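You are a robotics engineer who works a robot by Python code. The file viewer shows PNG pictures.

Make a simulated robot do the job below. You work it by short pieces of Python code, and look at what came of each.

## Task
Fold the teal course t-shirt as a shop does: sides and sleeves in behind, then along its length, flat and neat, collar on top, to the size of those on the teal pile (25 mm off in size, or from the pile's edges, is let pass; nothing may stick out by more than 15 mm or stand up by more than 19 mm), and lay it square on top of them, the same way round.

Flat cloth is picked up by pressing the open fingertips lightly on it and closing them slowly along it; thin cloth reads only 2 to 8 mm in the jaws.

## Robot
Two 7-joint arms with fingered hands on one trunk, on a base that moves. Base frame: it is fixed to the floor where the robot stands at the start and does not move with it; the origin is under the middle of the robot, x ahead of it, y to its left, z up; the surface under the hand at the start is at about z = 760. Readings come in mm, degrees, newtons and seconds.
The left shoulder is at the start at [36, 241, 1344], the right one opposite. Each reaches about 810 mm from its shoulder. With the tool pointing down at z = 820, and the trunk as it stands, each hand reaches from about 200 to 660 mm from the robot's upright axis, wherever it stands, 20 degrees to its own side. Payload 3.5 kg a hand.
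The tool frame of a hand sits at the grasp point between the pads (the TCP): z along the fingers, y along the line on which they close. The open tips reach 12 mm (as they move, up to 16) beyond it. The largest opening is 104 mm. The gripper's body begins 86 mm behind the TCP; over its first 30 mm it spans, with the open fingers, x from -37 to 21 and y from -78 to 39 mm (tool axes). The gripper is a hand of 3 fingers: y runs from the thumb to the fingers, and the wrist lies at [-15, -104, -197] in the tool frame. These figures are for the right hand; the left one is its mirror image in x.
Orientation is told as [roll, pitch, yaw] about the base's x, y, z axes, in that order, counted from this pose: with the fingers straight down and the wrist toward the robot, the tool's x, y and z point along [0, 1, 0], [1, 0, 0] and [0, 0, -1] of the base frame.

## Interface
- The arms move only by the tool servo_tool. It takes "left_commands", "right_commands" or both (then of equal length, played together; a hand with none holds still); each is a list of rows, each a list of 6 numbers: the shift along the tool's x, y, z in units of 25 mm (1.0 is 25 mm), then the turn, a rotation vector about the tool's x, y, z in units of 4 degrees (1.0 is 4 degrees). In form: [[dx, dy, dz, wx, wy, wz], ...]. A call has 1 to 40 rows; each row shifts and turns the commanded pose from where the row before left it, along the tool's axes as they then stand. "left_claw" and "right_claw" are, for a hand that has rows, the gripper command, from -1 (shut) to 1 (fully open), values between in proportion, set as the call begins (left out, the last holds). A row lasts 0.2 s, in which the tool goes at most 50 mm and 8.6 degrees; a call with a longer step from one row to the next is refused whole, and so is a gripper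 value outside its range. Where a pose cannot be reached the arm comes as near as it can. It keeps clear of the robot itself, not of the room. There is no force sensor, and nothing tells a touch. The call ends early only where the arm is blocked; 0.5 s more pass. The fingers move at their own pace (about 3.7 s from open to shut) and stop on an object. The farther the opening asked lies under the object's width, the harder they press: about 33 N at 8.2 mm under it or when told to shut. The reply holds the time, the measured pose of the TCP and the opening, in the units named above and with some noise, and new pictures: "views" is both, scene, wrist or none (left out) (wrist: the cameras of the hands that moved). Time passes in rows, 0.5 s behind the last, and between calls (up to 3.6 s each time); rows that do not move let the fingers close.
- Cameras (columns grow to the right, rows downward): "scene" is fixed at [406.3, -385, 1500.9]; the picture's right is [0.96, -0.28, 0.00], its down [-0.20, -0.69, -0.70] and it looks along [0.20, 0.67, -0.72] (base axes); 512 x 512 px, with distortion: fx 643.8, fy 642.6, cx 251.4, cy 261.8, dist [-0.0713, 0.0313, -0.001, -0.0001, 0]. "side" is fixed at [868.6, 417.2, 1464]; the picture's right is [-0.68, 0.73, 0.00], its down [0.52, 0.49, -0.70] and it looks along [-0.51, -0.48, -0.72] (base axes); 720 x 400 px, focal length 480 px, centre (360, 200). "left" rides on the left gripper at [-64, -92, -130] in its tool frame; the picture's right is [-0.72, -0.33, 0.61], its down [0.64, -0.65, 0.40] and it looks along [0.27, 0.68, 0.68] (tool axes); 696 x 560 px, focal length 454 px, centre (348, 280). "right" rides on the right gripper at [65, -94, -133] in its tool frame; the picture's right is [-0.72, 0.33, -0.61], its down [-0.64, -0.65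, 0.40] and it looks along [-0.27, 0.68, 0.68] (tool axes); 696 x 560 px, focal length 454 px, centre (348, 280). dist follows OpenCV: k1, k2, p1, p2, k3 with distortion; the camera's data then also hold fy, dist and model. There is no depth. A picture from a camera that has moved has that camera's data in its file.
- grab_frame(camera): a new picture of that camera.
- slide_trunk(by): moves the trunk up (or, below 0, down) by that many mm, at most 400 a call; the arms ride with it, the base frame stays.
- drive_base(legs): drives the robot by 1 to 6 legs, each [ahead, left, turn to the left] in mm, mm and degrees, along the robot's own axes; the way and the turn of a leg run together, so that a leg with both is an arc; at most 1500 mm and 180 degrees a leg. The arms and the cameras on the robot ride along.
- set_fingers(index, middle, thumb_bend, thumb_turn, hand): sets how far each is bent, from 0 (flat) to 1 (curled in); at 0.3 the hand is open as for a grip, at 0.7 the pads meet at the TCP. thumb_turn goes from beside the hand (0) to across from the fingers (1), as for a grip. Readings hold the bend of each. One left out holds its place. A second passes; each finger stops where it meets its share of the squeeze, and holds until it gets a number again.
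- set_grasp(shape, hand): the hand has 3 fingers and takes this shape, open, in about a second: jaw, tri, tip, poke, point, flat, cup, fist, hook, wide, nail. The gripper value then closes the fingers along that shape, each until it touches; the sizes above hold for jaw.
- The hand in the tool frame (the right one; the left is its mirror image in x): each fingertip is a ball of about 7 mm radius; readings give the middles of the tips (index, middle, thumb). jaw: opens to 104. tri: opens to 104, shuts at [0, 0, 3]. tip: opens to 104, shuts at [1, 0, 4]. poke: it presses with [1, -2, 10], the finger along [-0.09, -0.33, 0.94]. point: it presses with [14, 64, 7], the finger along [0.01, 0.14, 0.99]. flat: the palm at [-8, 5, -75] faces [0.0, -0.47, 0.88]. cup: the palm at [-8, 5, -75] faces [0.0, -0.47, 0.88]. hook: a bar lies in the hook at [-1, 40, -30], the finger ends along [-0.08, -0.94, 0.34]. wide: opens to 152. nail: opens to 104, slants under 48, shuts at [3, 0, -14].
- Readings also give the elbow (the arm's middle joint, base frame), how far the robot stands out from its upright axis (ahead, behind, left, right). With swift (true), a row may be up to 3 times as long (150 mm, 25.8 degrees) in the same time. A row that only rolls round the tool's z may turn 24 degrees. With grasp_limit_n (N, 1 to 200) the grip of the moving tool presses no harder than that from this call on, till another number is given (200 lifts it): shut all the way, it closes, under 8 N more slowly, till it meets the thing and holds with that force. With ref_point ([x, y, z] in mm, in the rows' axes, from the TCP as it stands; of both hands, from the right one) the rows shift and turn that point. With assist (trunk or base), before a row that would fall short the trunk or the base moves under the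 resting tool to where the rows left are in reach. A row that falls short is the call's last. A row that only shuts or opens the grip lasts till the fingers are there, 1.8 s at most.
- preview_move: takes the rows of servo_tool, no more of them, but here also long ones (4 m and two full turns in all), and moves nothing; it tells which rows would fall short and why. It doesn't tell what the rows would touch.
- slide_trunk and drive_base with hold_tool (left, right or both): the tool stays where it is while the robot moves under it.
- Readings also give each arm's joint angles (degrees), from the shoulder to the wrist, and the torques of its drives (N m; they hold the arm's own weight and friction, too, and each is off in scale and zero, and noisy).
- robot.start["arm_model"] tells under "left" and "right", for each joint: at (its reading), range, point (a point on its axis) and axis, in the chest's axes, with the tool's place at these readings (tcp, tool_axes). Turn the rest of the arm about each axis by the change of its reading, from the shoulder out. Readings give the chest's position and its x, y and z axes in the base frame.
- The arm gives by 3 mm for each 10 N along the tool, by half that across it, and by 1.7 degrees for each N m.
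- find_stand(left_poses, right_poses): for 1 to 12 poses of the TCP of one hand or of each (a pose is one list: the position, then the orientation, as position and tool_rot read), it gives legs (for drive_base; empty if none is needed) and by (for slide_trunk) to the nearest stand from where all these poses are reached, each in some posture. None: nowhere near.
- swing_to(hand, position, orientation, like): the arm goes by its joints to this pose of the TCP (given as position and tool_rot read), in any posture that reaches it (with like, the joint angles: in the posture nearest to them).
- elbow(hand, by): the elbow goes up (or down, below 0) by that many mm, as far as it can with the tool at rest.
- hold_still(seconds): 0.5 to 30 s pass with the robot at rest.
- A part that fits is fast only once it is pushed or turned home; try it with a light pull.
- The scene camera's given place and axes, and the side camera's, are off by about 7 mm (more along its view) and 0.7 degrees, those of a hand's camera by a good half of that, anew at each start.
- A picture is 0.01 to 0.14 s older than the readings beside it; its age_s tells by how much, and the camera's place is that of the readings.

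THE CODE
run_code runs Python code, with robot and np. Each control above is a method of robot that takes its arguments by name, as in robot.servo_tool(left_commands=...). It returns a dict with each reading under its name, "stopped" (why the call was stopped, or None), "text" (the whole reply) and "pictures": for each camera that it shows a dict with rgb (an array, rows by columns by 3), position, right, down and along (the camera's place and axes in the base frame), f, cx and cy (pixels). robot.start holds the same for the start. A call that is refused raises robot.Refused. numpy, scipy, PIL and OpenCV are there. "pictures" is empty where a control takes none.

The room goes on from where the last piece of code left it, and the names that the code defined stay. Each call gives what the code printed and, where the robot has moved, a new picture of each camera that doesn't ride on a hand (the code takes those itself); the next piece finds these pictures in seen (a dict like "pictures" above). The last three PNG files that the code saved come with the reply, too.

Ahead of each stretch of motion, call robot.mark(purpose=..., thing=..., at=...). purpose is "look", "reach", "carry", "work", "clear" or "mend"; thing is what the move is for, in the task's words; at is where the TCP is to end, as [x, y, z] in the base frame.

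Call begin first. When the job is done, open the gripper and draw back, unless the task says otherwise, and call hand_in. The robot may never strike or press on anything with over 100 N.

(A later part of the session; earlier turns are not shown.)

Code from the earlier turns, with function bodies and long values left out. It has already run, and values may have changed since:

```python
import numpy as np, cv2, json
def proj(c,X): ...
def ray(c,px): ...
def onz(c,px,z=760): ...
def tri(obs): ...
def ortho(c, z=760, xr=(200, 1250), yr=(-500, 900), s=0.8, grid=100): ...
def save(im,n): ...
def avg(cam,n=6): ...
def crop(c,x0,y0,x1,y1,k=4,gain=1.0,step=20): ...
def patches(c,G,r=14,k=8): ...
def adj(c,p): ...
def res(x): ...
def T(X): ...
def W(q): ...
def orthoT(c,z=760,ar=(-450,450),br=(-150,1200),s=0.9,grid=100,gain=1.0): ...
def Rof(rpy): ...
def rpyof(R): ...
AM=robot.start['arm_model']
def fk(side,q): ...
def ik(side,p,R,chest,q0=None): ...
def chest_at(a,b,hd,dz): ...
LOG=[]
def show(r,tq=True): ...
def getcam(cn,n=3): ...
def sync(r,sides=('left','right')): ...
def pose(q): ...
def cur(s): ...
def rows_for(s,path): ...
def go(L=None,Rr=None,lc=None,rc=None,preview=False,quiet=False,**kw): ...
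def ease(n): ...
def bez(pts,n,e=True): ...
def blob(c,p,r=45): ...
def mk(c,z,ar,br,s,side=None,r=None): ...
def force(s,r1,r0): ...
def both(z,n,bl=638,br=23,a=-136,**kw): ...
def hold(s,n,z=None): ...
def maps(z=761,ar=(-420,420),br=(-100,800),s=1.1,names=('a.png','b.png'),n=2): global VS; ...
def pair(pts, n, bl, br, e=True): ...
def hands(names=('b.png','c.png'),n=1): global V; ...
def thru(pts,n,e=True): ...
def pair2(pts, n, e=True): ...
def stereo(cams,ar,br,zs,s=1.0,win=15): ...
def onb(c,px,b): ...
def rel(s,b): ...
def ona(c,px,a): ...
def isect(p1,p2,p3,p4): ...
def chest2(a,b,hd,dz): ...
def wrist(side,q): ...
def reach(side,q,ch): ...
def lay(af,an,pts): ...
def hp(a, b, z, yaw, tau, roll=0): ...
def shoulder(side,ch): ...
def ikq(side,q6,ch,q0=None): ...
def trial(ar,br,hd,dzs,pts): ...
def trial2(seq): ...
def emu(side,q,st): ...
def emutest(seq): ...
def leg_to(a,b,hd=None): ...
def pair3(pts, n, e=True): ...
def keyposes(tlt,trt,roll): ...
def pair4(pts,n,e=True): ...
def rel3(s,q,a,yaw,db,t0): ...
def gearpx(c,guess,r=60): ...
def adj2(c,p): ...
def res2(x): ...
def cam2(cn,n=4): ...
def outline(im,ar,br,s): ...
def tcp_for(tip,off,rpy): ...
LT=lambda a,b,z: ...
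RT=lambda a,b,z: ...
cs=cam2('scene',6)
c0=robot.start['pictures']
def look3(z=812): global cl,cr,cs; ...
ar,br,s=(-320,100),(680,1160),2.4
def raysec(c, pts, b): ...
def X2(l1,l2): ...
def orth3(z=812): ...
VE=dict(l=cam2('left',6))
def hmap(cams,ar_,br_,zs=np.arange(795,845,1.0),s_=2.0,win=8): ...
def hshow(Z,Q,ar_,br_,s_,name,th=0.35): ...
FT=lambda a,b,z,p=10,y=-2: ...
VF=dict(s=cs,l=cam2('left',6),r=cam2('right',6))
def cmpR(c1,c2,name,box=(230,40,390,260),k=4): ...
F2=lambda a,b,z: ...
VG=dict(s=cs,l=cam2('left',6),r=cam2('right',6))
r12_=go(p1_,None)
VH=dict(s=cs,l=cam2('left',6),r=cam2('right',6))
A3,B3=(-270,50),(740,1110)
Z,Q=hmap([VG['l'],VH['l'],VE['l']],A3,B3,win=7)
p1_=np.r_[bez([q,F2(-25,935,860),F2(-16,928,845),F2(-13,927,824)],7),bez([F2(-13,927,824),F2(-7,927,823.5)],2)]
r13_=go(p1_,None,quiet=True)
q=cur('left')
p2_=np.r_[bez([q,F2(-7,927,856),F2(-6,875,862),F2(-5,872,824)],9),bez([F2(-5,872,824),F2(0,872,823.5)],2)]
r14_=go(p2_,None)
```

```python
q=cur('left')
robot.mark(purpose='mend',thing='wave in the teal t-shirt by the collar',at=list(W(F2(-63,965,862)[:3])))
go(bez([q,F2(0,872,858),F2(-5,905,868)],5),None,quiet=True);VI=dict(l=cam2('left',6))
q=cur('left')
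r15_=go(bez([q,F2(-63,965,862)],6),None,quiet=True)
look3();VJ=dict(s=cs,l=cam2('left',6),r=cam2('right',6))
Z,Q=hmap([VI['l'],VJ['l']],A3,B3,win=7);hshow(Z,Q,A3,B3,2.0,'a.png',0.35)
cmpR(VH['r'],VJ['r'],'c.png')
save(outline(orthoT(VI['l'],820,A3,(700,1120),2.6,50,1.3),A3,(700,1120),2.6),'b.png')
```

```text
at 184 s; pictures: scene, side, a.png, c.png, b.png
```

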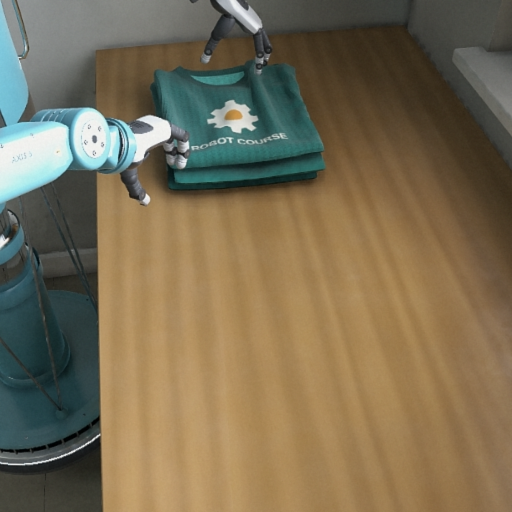

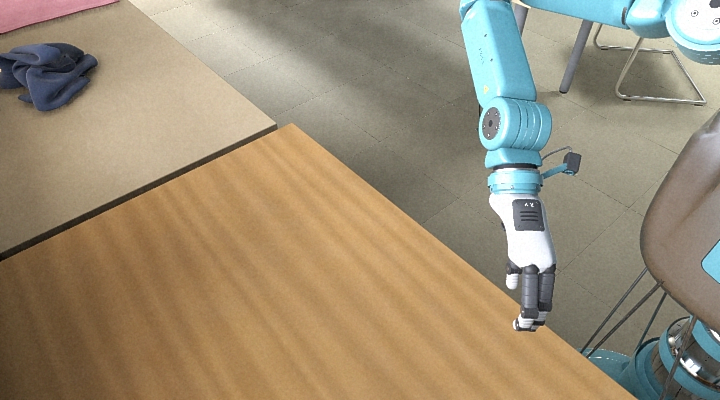

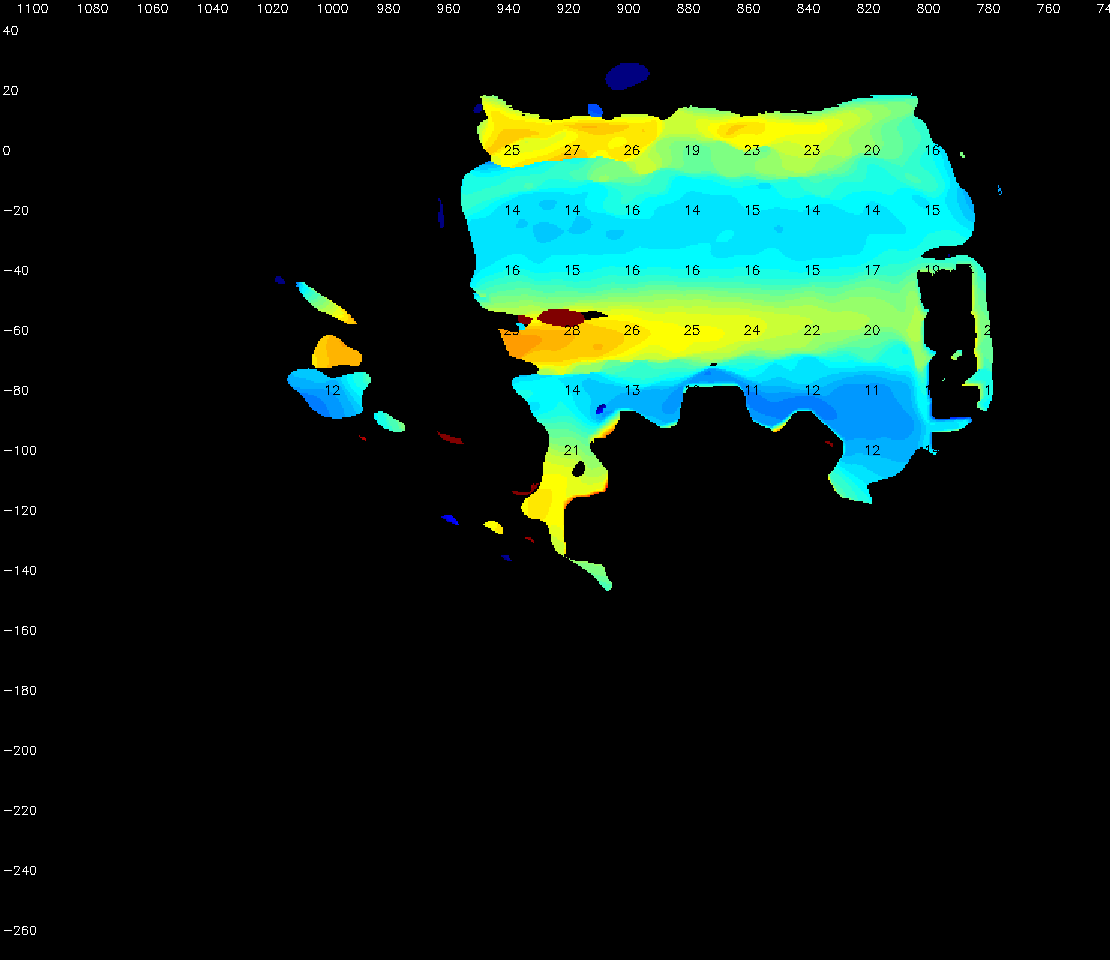

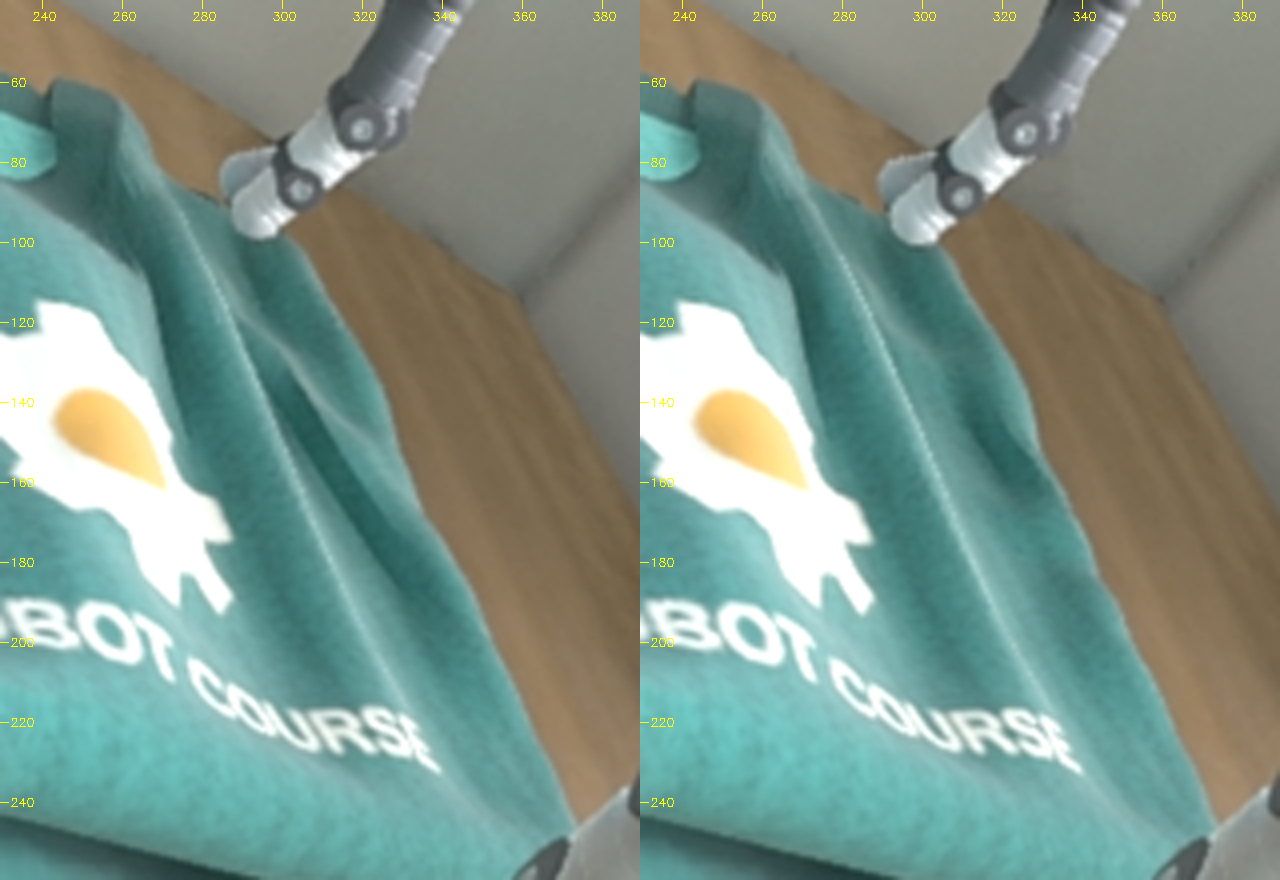

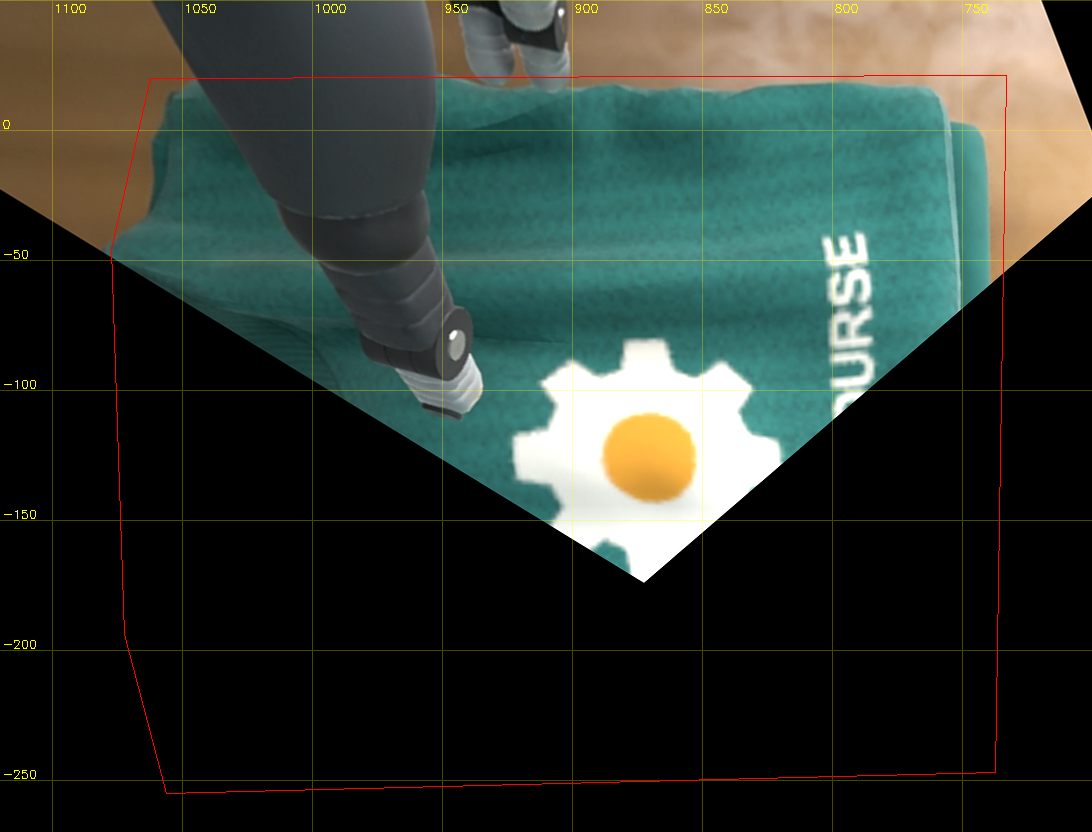

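```python
def edge_a(c,z,bs,a0,a1):
    out=[]
    for b in bs:
        aa=np.arange(a0,a1,0.25*np.sign(a1-a0))
        U=proj(c,W(np.stack([aa,np.full_like(aa,b),np.full_like(aa,z)],1))).astype(np.float32)
        px=cv2.remap(c['rgb'].astype(np.float32),U[None,:,0],U[None,:,1],cv2.INTER_LINEAR)[0]
        f=px[:,0]-0.75*px[:,1]
        mid=(f[:12].mean()+f[-12:].mean())/2
        i=np.where(f<mid)[0];out.append(round(float(aa[i[-1]]),1) if len(i) else None)
    return out
bs=[780,850,900,930,960,990,1010,1025,1035,1045]
for n,Vv in(('F',VF),('G',VG),('J',VJ)): print(n,edge_a(Vv['s'],820,bs,0,50))
print('near',edge_a(VJ['s'],795,[950,980,1000,1020,1035,1050,1060],-250,-295))
print({k:v for k,v in r15_.items() if 'elbow' in k or 'chest' in k or 'stand' in k})
print(T(r15_['left_elbow']))
```

```text
F [19.8, 15.0, 13.5, 15.2, 19.2, 21.2, 26.0, 31.0, 32.0, 26.5]
G [20.0, 15.5, 13.8, 15.8, 20.0, 19.8, 24.0, 27.5, 28.2, 21.5]
J [20.0, 16.8, 18.0, 17.2, 21.8, 22.0, 25.5, 28.5, 28.8, 22.0]
near [-268.0, -268.0, -269.5, -270.2, -271.0, -271.8, -269.8]
{'left_elbow': [498.0, 981.0, 1130.0], 'right_elbow': [185.0, 47.0, 1196.0], 'stands out': [590.0, 240.0, 490.0, 610.0], 'chest position': [203.0, 590.8, 1217.6], 'chest axes': [[0.9859, -0.1182, -0.1181], [0.119, 0.9929, -0.0002], [0.1172, -0.0139, 0.993]]}
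[-330.6 1213.5 1130. ]
at 184 s; pictures: none, as the robot has not moved
```

```python
for j in AM['left']['joints'] if 'joints' in AM['left'] else []: print(j)
TH_=lambda a,b,z,p=-35,y=0:tcp_for([a,b,z],[0,-30.3,2.7],[0,p,y])
q0=np.array(r15_['left_joint angles'])
for (ba,bb) in((-621,792),(-700,720),(-721,690),(-750,700)):
    ch=chest2(ba,bb,-0.4,-128)
    for P6 in (TH_(-295,1045,803),TH_(-245,1045,803),TH_(-295,1045,803,-30,15),F2(-240,1045,825),FT(-63,965,822,5,0)):
        print(ba,bb,np.round(P6),ikq('left',P6,ch,q0))
```

```text
-621 792 [-272. 1045.  823.    0.  -35.    0.] (array([  39.1,   64.5, -107.4,  128. ,  -55.3,  -80.4,  116.9]), np.float64(0.00802323909122249), array([ 353.1, 1076.2, 1080.4]))
-621 792 [-222. 1045.  823.    0.  -35.    0.] (array([  42.9,   62.8, -102.3,  123.6,  -48.4,  -74. ,  115.8]), np.float64(0.008378814339435648), array([ 368. , 1069.4, 1080.8]))
-621 792 [-271. 1051.  820.    0.  -30.   15.] (array([  37. ,   57.9, -101.1,  130.4,  -41.1,  -94.9,  112.8]), np.float64(0.006613322633568703), array([ 363.5, 1054.9, 1053.9]))
-621 792 [-290. 1048.  842.    0.   14.   -7.] (array([ 61.9,  71.3, -90.9, 135.2,  35.6, -65.4,  69.3]), np.float64(0.004553938033149097), array([ 379.9, 1089.3, 1145. ]))
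-621 792 [-115.  962.  831.    0.    5.    0.] (array([ 66.7,  41.3, -85.7, 102.6,  34.2, -67.6,  71.9]), np.float64(0.0018547065773428589), array([ 480.2,  977.8, 1096.2]))
-700 720 [-272. 1045.  823.    0.  -35.    0.] (array([  45.7,   71.7, -100.5,  117. ,  -50.5,  -60.6,  125.6]), np.float64(0.010892048106707691), array([ 265.1, 1030.9, 1118. ]))
-700 720 [-222. 1045.  823.    0.  -35.    0.] (array([ 46.9,  67.7, -94.1, 110.2, -45.3, -53.9, 123. ]), np.float64(0.011519053802129045), array([ 280.9, 1019.6, 1106.8]))
-700 720 [-271. 1051.  820.    0.  -30.   15.] (array([ 45.1,  66.8, -96. , 120.7, -32.3, -74.6, 117.3]), np.float64(0.007712395570116436), array([ 279.2, 1017.6, 1100.3]))
-700 720 [-290. 1048.  842.    0.   14.   -7.] (array([ 67.3,  73. , -88.4, 115.8,  52.5, -53.9,  47.9]), np.float64(0.001953122358148568), array([ 293.6, 1030. , 1159.9]))
-700 720 [-115.  962.  831.    0.    5.    0.] (array([ 70.6,  41.4, -84.3,  81.7,  46.5, -54.2,  53.2]), np.float64(0.0010522997698059994), array([ 401.3,  914.3, 1111.6]))
-721 690 [-272. 1045.  823.    0.  -35.    0.] (array([ 47.2,  73.5, -98.8, 111.9, -51.4, -54.2, 129.9]), np.float64(0.012537659994416455), array([ 238.8, 1007.3, 1126.9]))
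-721 690 [-222. 1045.  823.    0.  -35.    0.] (array([ 47.3,  68.8, -91.6, 104.5, -46.8, -47.2, 126.9]), np.float64(0.013534959936306792), array([ 255.4,  995. , 1112.2]))
-721 690 [-271. 1051.  820.    0.  -30.   15.] (array([ 46.4,  69.3, -94.1, 116.3, -31.1, -67.2, 118.9]), np.float64(0.008432284970980572), array([ 251.3,  996.7, 1111.9]))
-721 690 [-290. 1048.  842.    0.   14.   -7.] (array([ 68.2,  73.2, -87.6, 108.7,  58.6, -50.9,  39.4]), np.float64(0.002292599670020091), array([ 269.6, 1002.9, 1162.3]))
-721 690 [-115.  962.  831.    0.    5.    0.] (array([ 71.3,  41.1, -83.6,  74. ,  51.8, -50.3,  45.1]), np.float64(0.002175520083455398), array([ 379.2,  885.3, 1114.6]))
-750 700 [-272. 1045.  823.    0.  -35.    0.] (array([ 47.2,  69.9, -94.5, 108.7, -47.4, -51.4, 126.5]), np.float64(0.012517472429707974), array([ 223.4, 1011.2, 1115. ]))
-750 700 [-222. 1045.  823.    0.  -35.    0.] (array([ 46.5,  64.7, -86.5, 100.3, -43.3, -44.1, 122.7]), np.float64(0.0136442556663299), array([ 239.2,  996.3, 1098.1]))
-750 700 [-271. 1051.  820.    0.  -30.   15.] (array([ 47.4,  65.5, -91.1, 112.4, -27.6, -65.5, 115.6]), np.float64(0.008087814402032819), array([ 237.3,  998.6, 1100.9]))
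-750 700 [-290. 1048.  842.    0.   14.   -7.] (array([ 69.1,  67.9, -86.2, 103. ,  60.3, -52.6,  37.5]), np.float64(0.0022467141425569622), array([ 264. , 1001.6, 1152.9]))
-750 700 [-115.  962.  831.    0.    5.    0.] (array([ 72.6,  34.6, -82.8,  63.2,  55.1, -49. ,  39.5]), np.float64(0.003789251860263783), array([ 367.1,  867.4, 1112.4]))
at 184 s; pictures: none, as the robot has not moved
```

```python
ps=[]
for l in LOG:
    x,y,h=l['robot x, y, heading'];p=tuple(np.round(T([x,y,0])[:2]))+(h,)
    if not ps or np.abs(np.array(p)-ps[-1]).max()>3: ps.append(p)
print(ps, T([0,0,0]))
print(AM['left']['range'])
cd=cam2('side',2);save(cd['rgb'],'a.png')
for nm in ('left','right'):
    save(c0[nm]['rgb'],{'left':'b.png','right':'c.png'}[nm])
print(leg_to(-715,685))
```

```text
[(np.float64(-626.0), np.float64(337.0), -6.9), (np.float64(-632.0), np.float64(269.0), 25.9), (np.float64(-621.0), np.float64(748.0), 23.0), (np.float64(-621.0), np.float64(792.0), -6.8)] [-716.2  183.1    0. ]
[[-66.0, 170.0], [-23.0, 147.0], [-147.0, 147.0], [2.0, 144.0], [-164.0, 164.0], [-115.0, 115.0], [-172.0, 172.0]]
[-93.4820132156581, -107.7956175754689, 0.0]
at 184 s; pictures: a.png, b.png, c.png
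```

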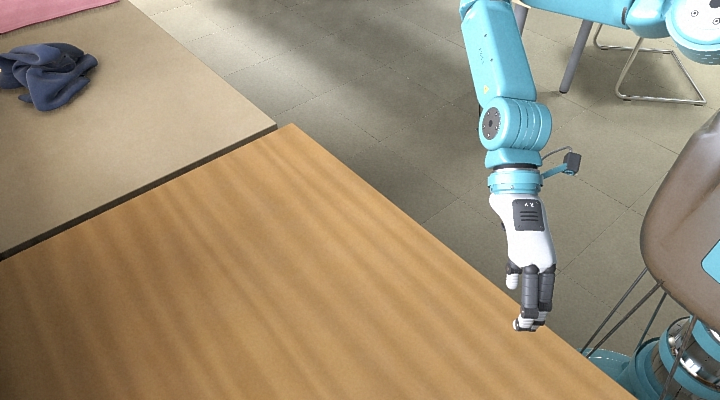

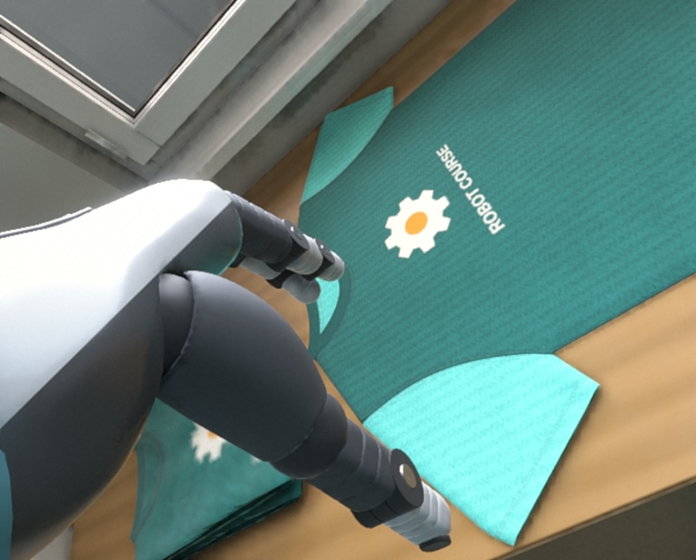

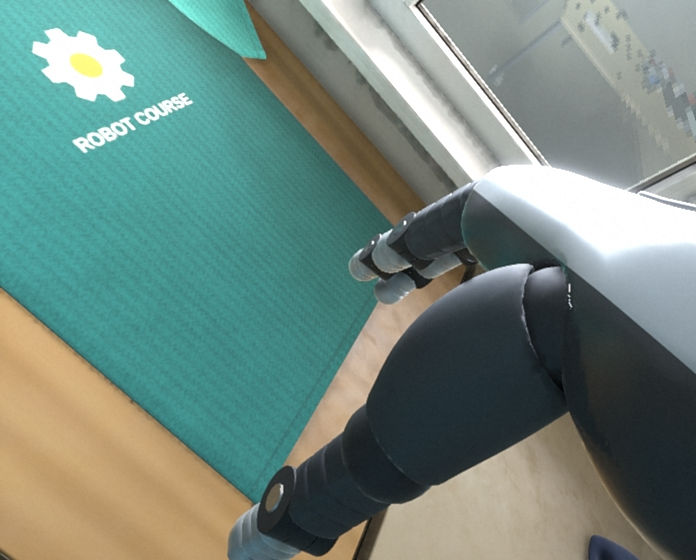

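```python
robot.mark(purpose='mend',thing='near hem corner of the teal t-shirt',at=list(W([-206,860,880])))
r16_=robot.drive_base(legs=[leg_to(-715,685)]);sync(r16_);show(r16_)
print(T(r16_['left_elbow']),cur('left'),cur('right'))
q=cur('left')
hv=TH_(-305,1040,850,-33,0)
pth=bez([q,[-270,900,905,0,0,-4],[-285,1030,895,0,-25,0],hv],14)
x=go(pth,None,preview=True)
```

```text
t 184.7 stopped None base [53.8, 493.9, -6.8]
left T [-212.3  858.1  880.9] rot [0.0, 13.9, -13.2] gap 92.2 tips [[-5.7, 52.3, 3.5], [11.1, 52.2, 5.3], [-0.2, -53.1, 2.7]]
   q [75.6, 42.2, -84.2, 100.9, 54.1, -71.0, 56.4] tq [12.01, 1.51, 5.92, 1.18, -0.43, 0.23, 0.05]
right T [-374.2  460.2  930.8] rot [-0.1, -15.3, 41.8] gap 59.9 tips [[6.3, 37.2, 4.6], [-9.7, 37.4, 3.8], [0.8, -38.1, 2.5]]
   q [39.2, 89.0, -63.9, 139.9, 49.0, -19.7, 18.4] tq [3.22, 6.89, 5.21, 2.51, -0.09, 0.74, 0.1]
[-428.1 1105.  1131. ] [-212.3  858.1  880.9    0.    13.9   -6.8] [-374.2  460.2  930.8   -0.1  -15.3   48.2]
every row is in reach
left fingertips at the last pose, as now bent (base frame): [[574.0, 794.0, 892.0], [576.0, 811.0, 892.0], [487.0, 809.0, 836.0]]
at 185 s; pictures: scene, side
```

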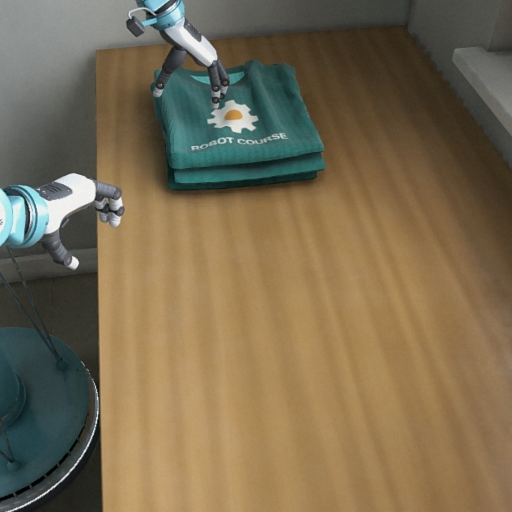

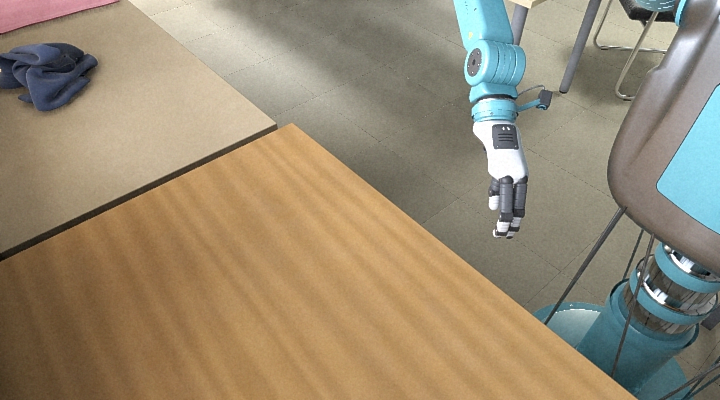

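```python
VK=dict(l=cam2('left',6),r=cam2('right',6))
robot.mark(purpose='mend',thing='near hem corner of the teal t-shirt',at=list(W(hv[:3])))
r17_=go(pth[:7],None,lc=44,quiet=True);VL=dict(l=cam2('left',6));print(T(r17_['left_elbow']),cur('left'))
r18_=go(pth[7:],None);print(T(r18_['left_elbow']))
VM=dict(l=cam2('left',6),s=cam2('scene',6),r=cam2('right',6))
save(VL['l']['rgb'],'a.png');save(VM['l']['rgb'],'b.png');save(crop(VM['r'],100,0,450,300,3,1.2),'c.png')
```

```text
[-561.1 1204.8 1148. ] [-269.8  961.   893.7    0.   -11.8   -2.3]
t 188.4 stopped None base [53.8, 493.9, -6.8]
left T [-279.6 1041.5  867.2] rot [-0.4, -32.6, -6.3] gap 43.9 tips [[-5.5, 28.8, 3.7], [10.8, 28.7, 3.2], [0.2, -29.7, 3.6]]
   q [40.2, 82.1, -85.8, 122.9, -43.9, -50.0, 121.6] tq [4.61, 7.28, 3.93, 2.25, -0.54, -0.39, 0.05]
right T [-372.5  462.3  930.7] rot [-0.1, -15.1, 41.8] gap 59.9 tips [[6.3, 37.2, 4.6], [-9.7, 37.4, 3.8], [0.8, -38.1, 2.5]]
   q [39.2, 89.0, -63.8, 140.0, 49.1, -19.8, 18.3] tq [3.38, 6.74, 4.96, 2.5, -0.02, 0.61, 0.06]
left err [ 1.4  1.5 -1.6]
[-614. 1219. 1158.]
at 188 s; pictures: scene, side, a.png, b.png, c.png
```

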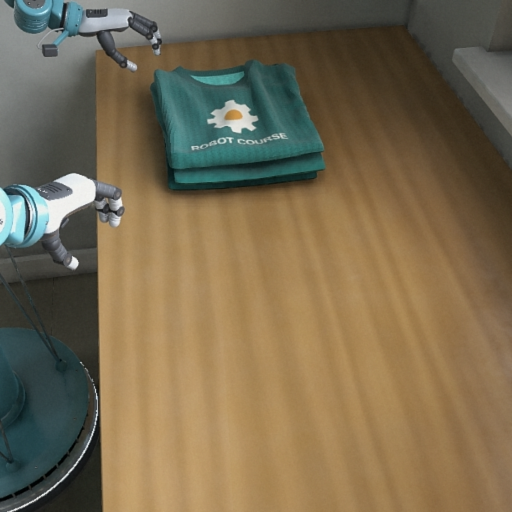

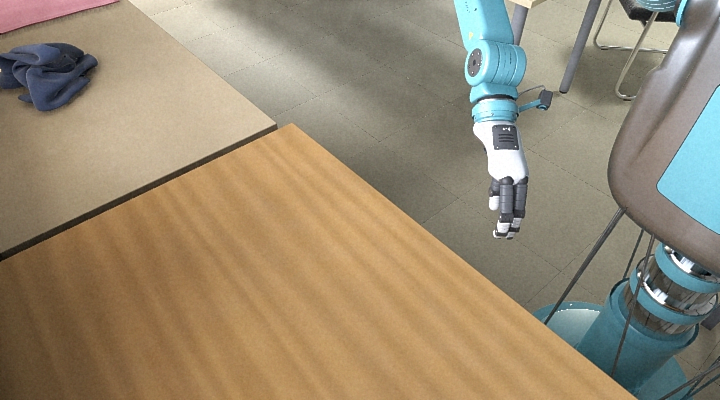

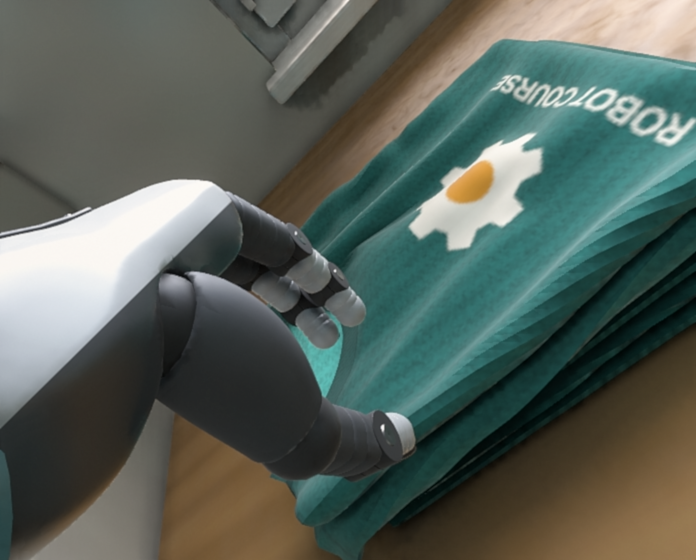

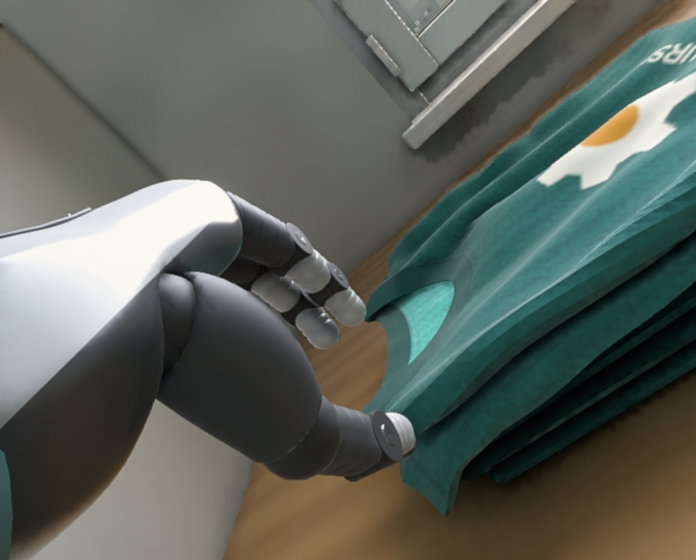

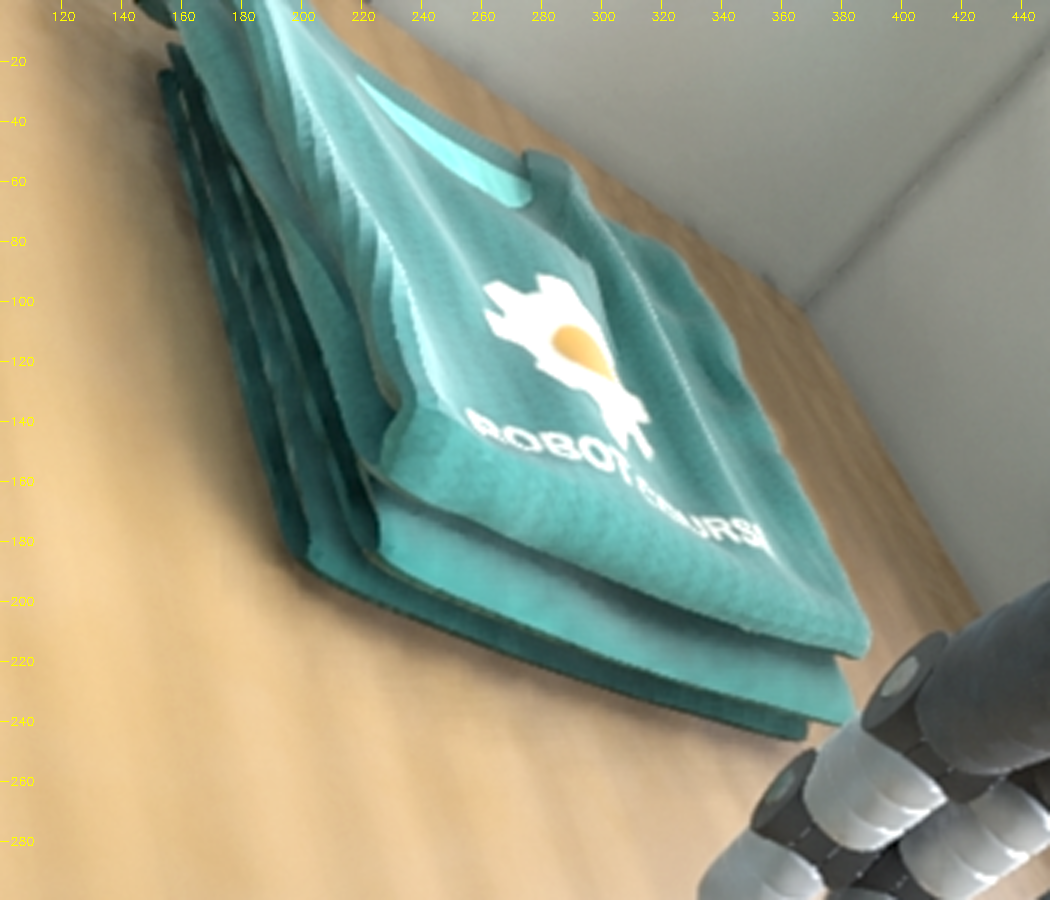

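```python
def elev(c,a,br_=(740,1110),zr=(755,845),k=3.0,gain=2.0,grid=True):
    bs_=br_[1]-np.arange(int((br_[1]-br_[0])*k))/k;zs_=zr[1]-np.arange(int((zr[1]-zr[0])*k))/k
    X=W(np.stack([np.full((len(zs_),len(bs_)),a),np.repeat(bs_[None],len(zs_),0),np.repeat(zs_[:,None],len(bs_),1)],-1))
    U=proj(c,X.reshape(-1,3)).reshape(len(zs_),len(bs_),2).astype(np.float32)
    im=cv2.remap(np.ascontiguousarray(c['rgb']),U[...,0],U[...,1],cv2.INTER_CUBIC)
    im=np.clip(255*(im/255*gain)**0.8,0,255).astype(np.uint8)
    if grid:
        for z in range(760,zr[1],10):
            r_=int((zr[1]-z)*k);cv2.line(im,(0,r_),(12,r_),(255,255,0),1);cv2.putText(im,str(z),(14,r_+4),0,0.35,(255,255,0),1)
        for b in range(750,br_[1],50):
            q_=int((br_[1]-b)*k);cv2.line(im,(q_,0),(q_,8),(255,255,0),1);cv2.putText(im,str(b),(q_-12,20),0,0.35,(255,255,0),1)
    return im
save(np.vstack([elev(VL['l'],-265),elev(VM['l'],-265),elev(VM['r'],-265,gain=1.2)]),'a.png')
print(T(VL['l']['position']),T(VM['l']['position']))
Z,Q=hmap([VK['l'],VL['l']],(-290,-100),B3,zs=np.arange(780,840,1.0),win=6);hshow(Z,Q,(-290,-100),B3,2.0,'b.png',0.35)
X_,e_=tri([(VL['l'],(357,560)),(VM['l'],(446,517))]);print(T(X_),e_)
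save(outline(orthoT(VM['s'],800,ar,br,s,50,1.3),ar,br,s),'c.png')
```

```text
[-396.3  900.7 1007. ] [-438.   974.7  930.2]
[-261.3 1074.3  767.1] [array([-0.5,  0.1]), array([0.7, 0.1])]
at 188 s; pictures: a.png, b.png, c.png
```

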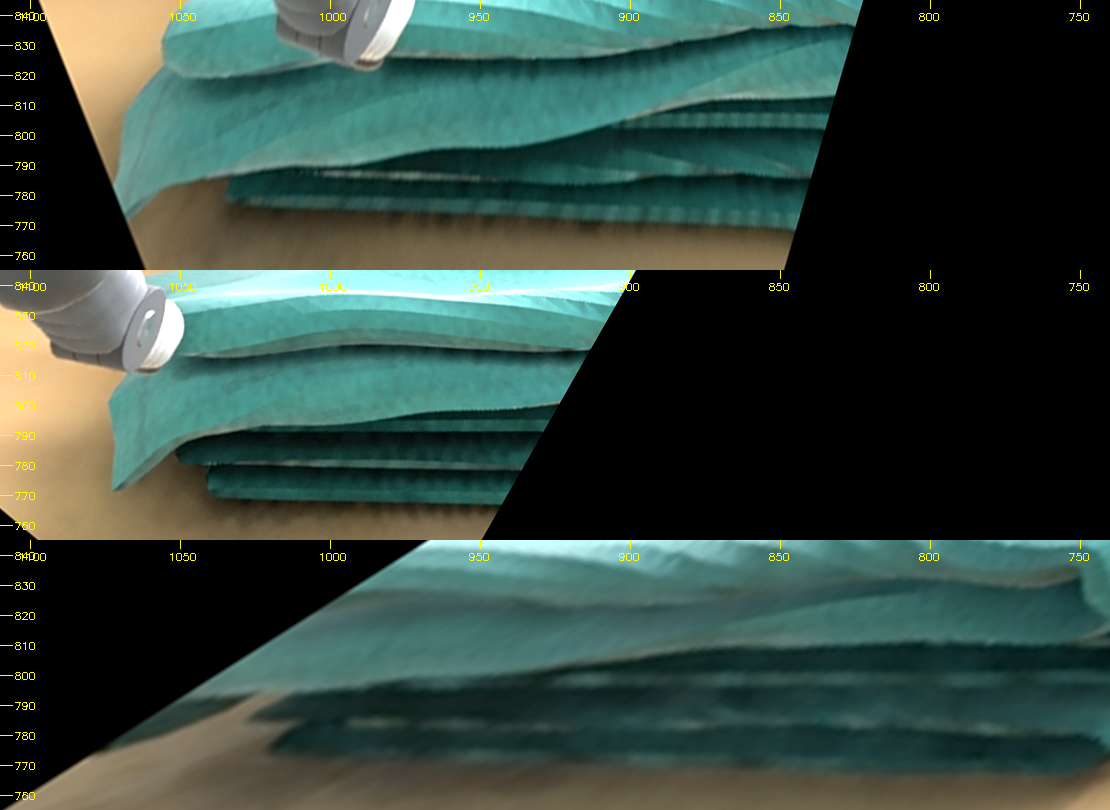

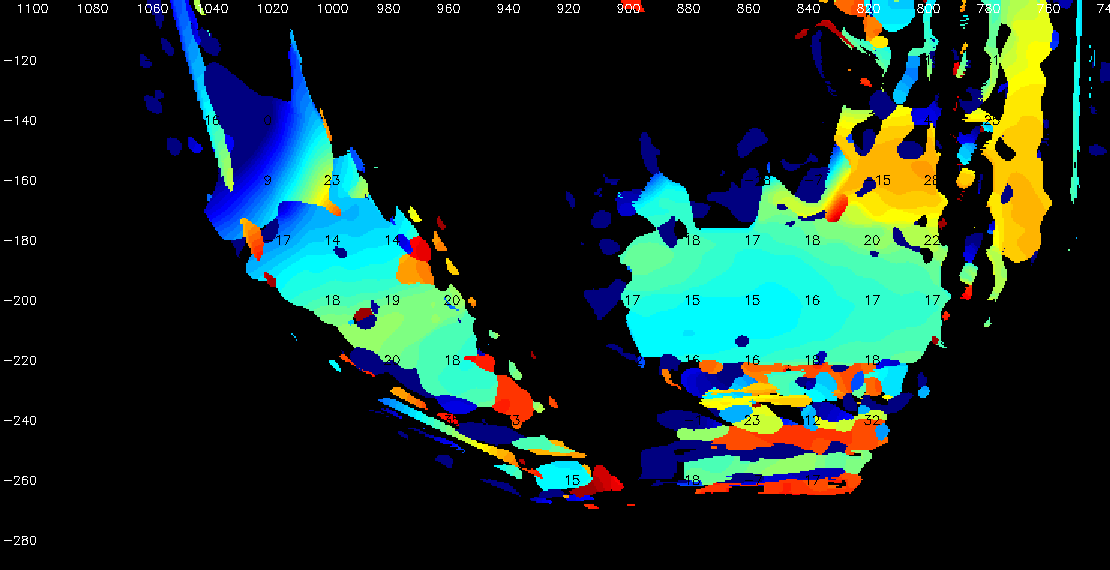

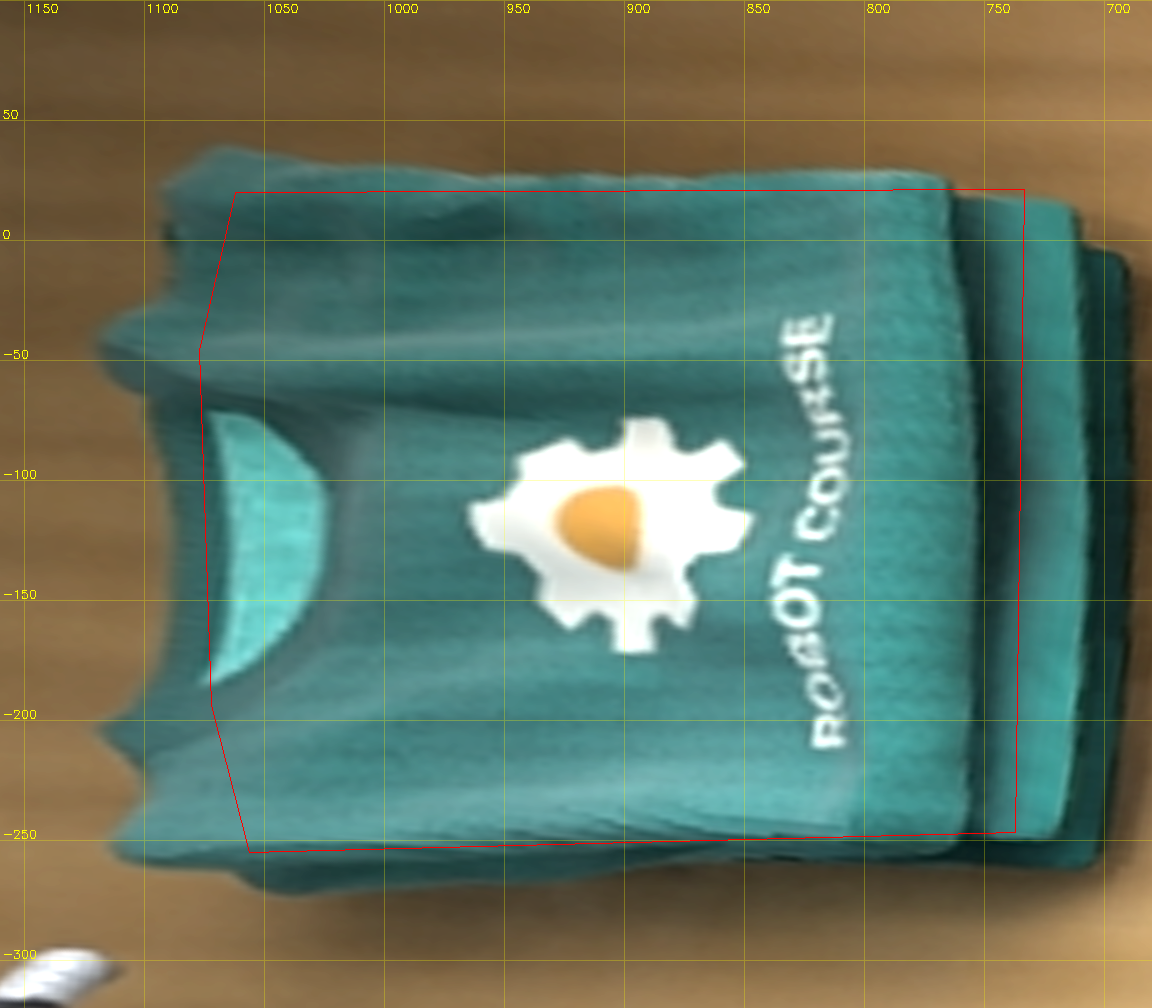

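```python
TH2=lambda a,b,z,p=-38:tcp_for([a,b,z],[0.2,-29.7,3.6],[0,p,0])
q=cur('left')
p1_=bez([q,TH2(-303,1040,812,-36),TH2(-290,1040,797)],6)
p2_=thru([TH2(-290,1040,797),TH2(-272,1040,799),TH2(-258,1040,806),TH2(-243,1040,810)],10)
x=go(np.r_[p1_,p2_],None,preview=True)
if 'every row' in x['text']:
    robot.mark(purpose='mend',thing='near hem corner of the teal t-shirt',at=list(W(p2_[-1][:3])))
    ra_=go(p1_,None,quiet=True);c1=cam2('left',2)
    rb_=go(p2_,None);print(T(rb_['left_elbow']),force('left',rb_,ra_))
    cl=cam2('left',2);cs=cam2('scene',4);cr=cam2('right',2)
    save(c1['rgb'],'a.png');save(cl['rgb'],'b.png');save(crop(cs,110,30,340,200,5,1.2),'c.png')
```

```text
every row is in reach
left fingertips at the last pose, as now bent (base frame): [[613.0, 789.0, 844.0], [615.0, 806.0, 844.0], [567.0, 800.0, 808.0]]
t 192.4 stopped None base [53.8, 493.9, -6.8]
left T [-220.4 1041.4  829.3] rot [0.1, -37.7, -6.5] gap 43.9 tips [[-5.5, 28.8, 3.7], [10.8, 28.7, 3.2], [0.2, -29.7, 3.6]]
   q [42.3, 69.6, -86.7, 105.3, -51.5, -48.7, 128.6] tq [7.0, 6.67, 4.6, 1.96, -0.41, -0.53, 0.0]
right T [-372.7  462.2  930.7] rot [-0.1, -15.1, 41.8] gap 59.9 tips [[6.3, 37.2, 4.6], [-9.7, 37.4, 3.8], [0.8, -38.1, 2.5]]
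   q [39.1, 88.9, -63.9, 139.8, 49.0, -19.8, 18.4] tq [3.2, 6.8, 5.17, 2.3, -0.01, 0.64, 0.08]
left err [ 1.5  1.6 -1.8]
[-576.3 1197.  1110. ] [-6.   0.8  2.3]
at 193 s; pictures: scene, side, a.png, b.png, c.png
```

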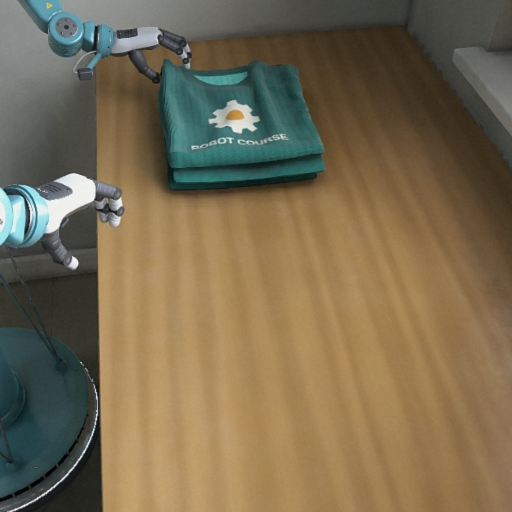

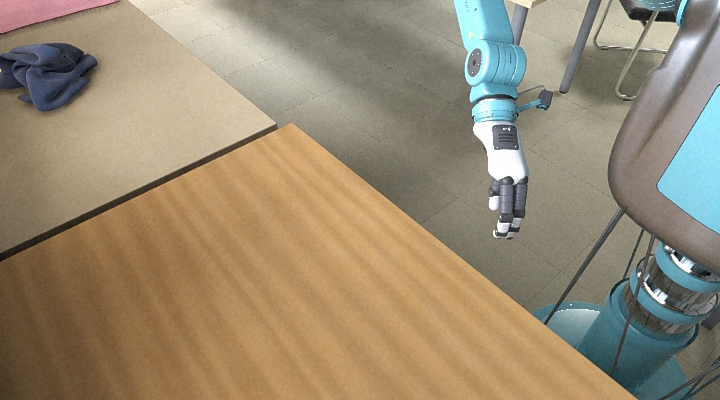

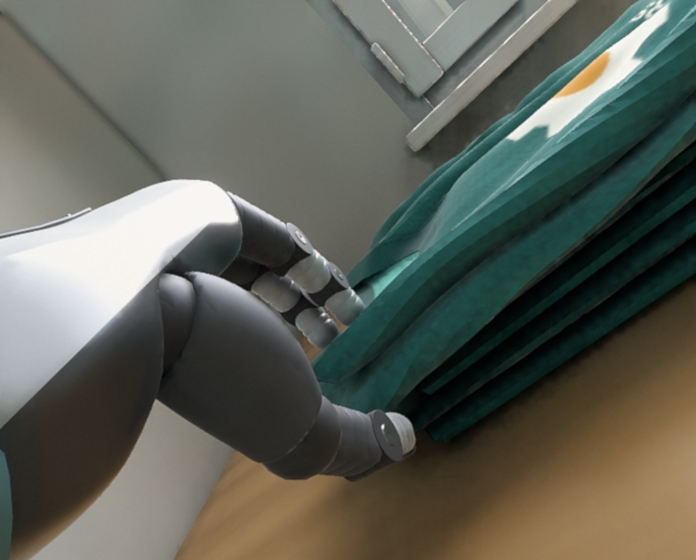

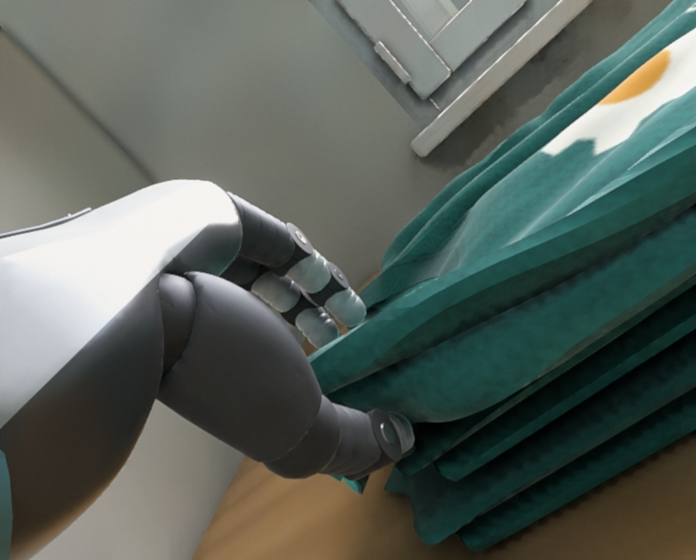

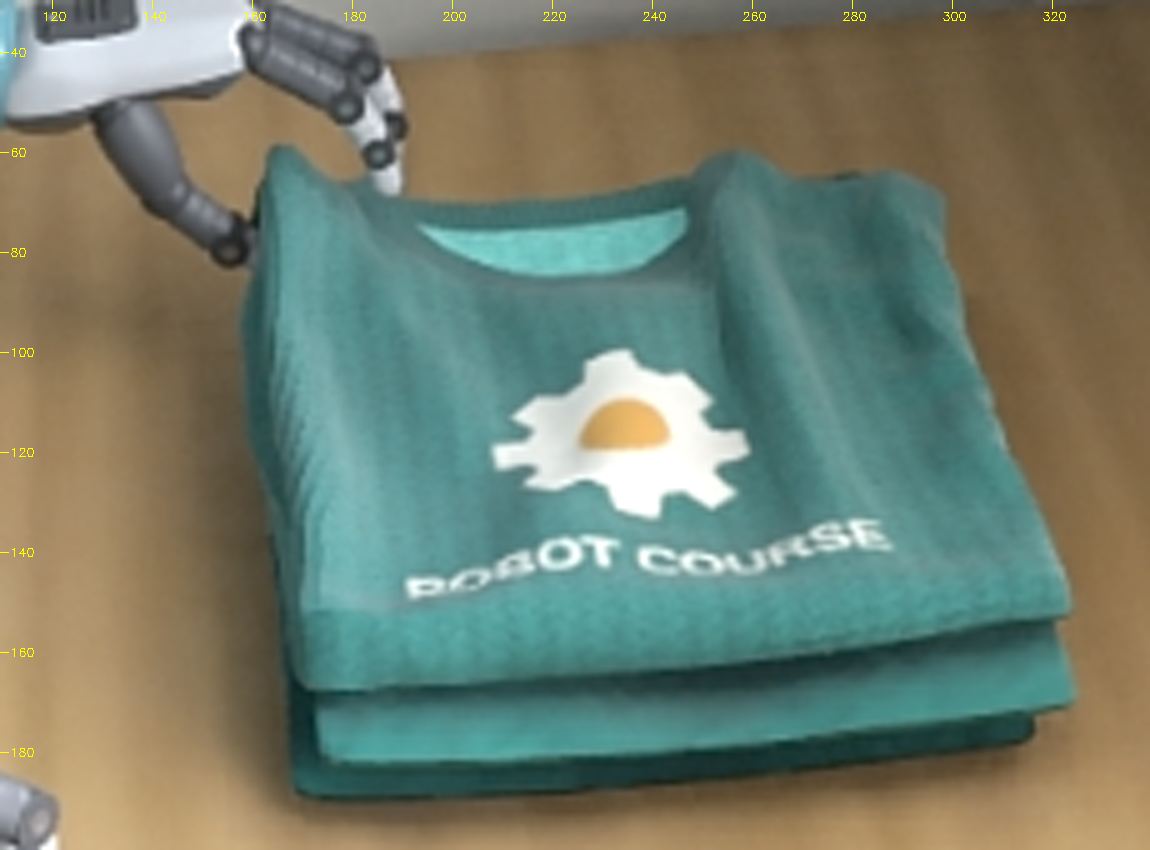

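```python
q=cur('left')
p1_=bez([q,TH2(-262,1040,815),TH2(-300,1040,830)],8)
robot.mark(purpose='mend',thing='near hem corner of the teal t-shirt',at=list(W(p1_[-1][:3])))
rc__=go(p1_,None,quiet=True)
VN=dict(l=cam2('left',6),s=cam2('scene',6),r=cam2('right',6))
bsn=[900,930,950,980,1000,1020,1035,1050,1060]
print('near before',edge_a(VM['s'],795,bsn,-245,-290));print('near now',edge_a(VN['s'],795,bsn,-245,-290))
save(VN['l']['rgb'],'b.png');save(np.hstack([crop(VM['s'],130,40,230,200,5,1.2),crop(VN['s'],130,40,230,200,5,1.2)]),'a.png')
save(np.vstack([elev(VM['l'],-262),elev(VN['l'],-262)]),'c.png');print(T(VN['l']['position']))
```

```text
near before [-261.2, -266.8, -268.0, -267.2, -269.0, -270.2, -271.2, -271.8, -269.8]
near now [-259.2, -263.5, -264.8, -263.2, -263.8, -263.8, -263.2, -262.2, -262.0]
[-440.6  974.6  897.8]
at 194 s; pictures: scene, side, b.png, a.png, c.png
```

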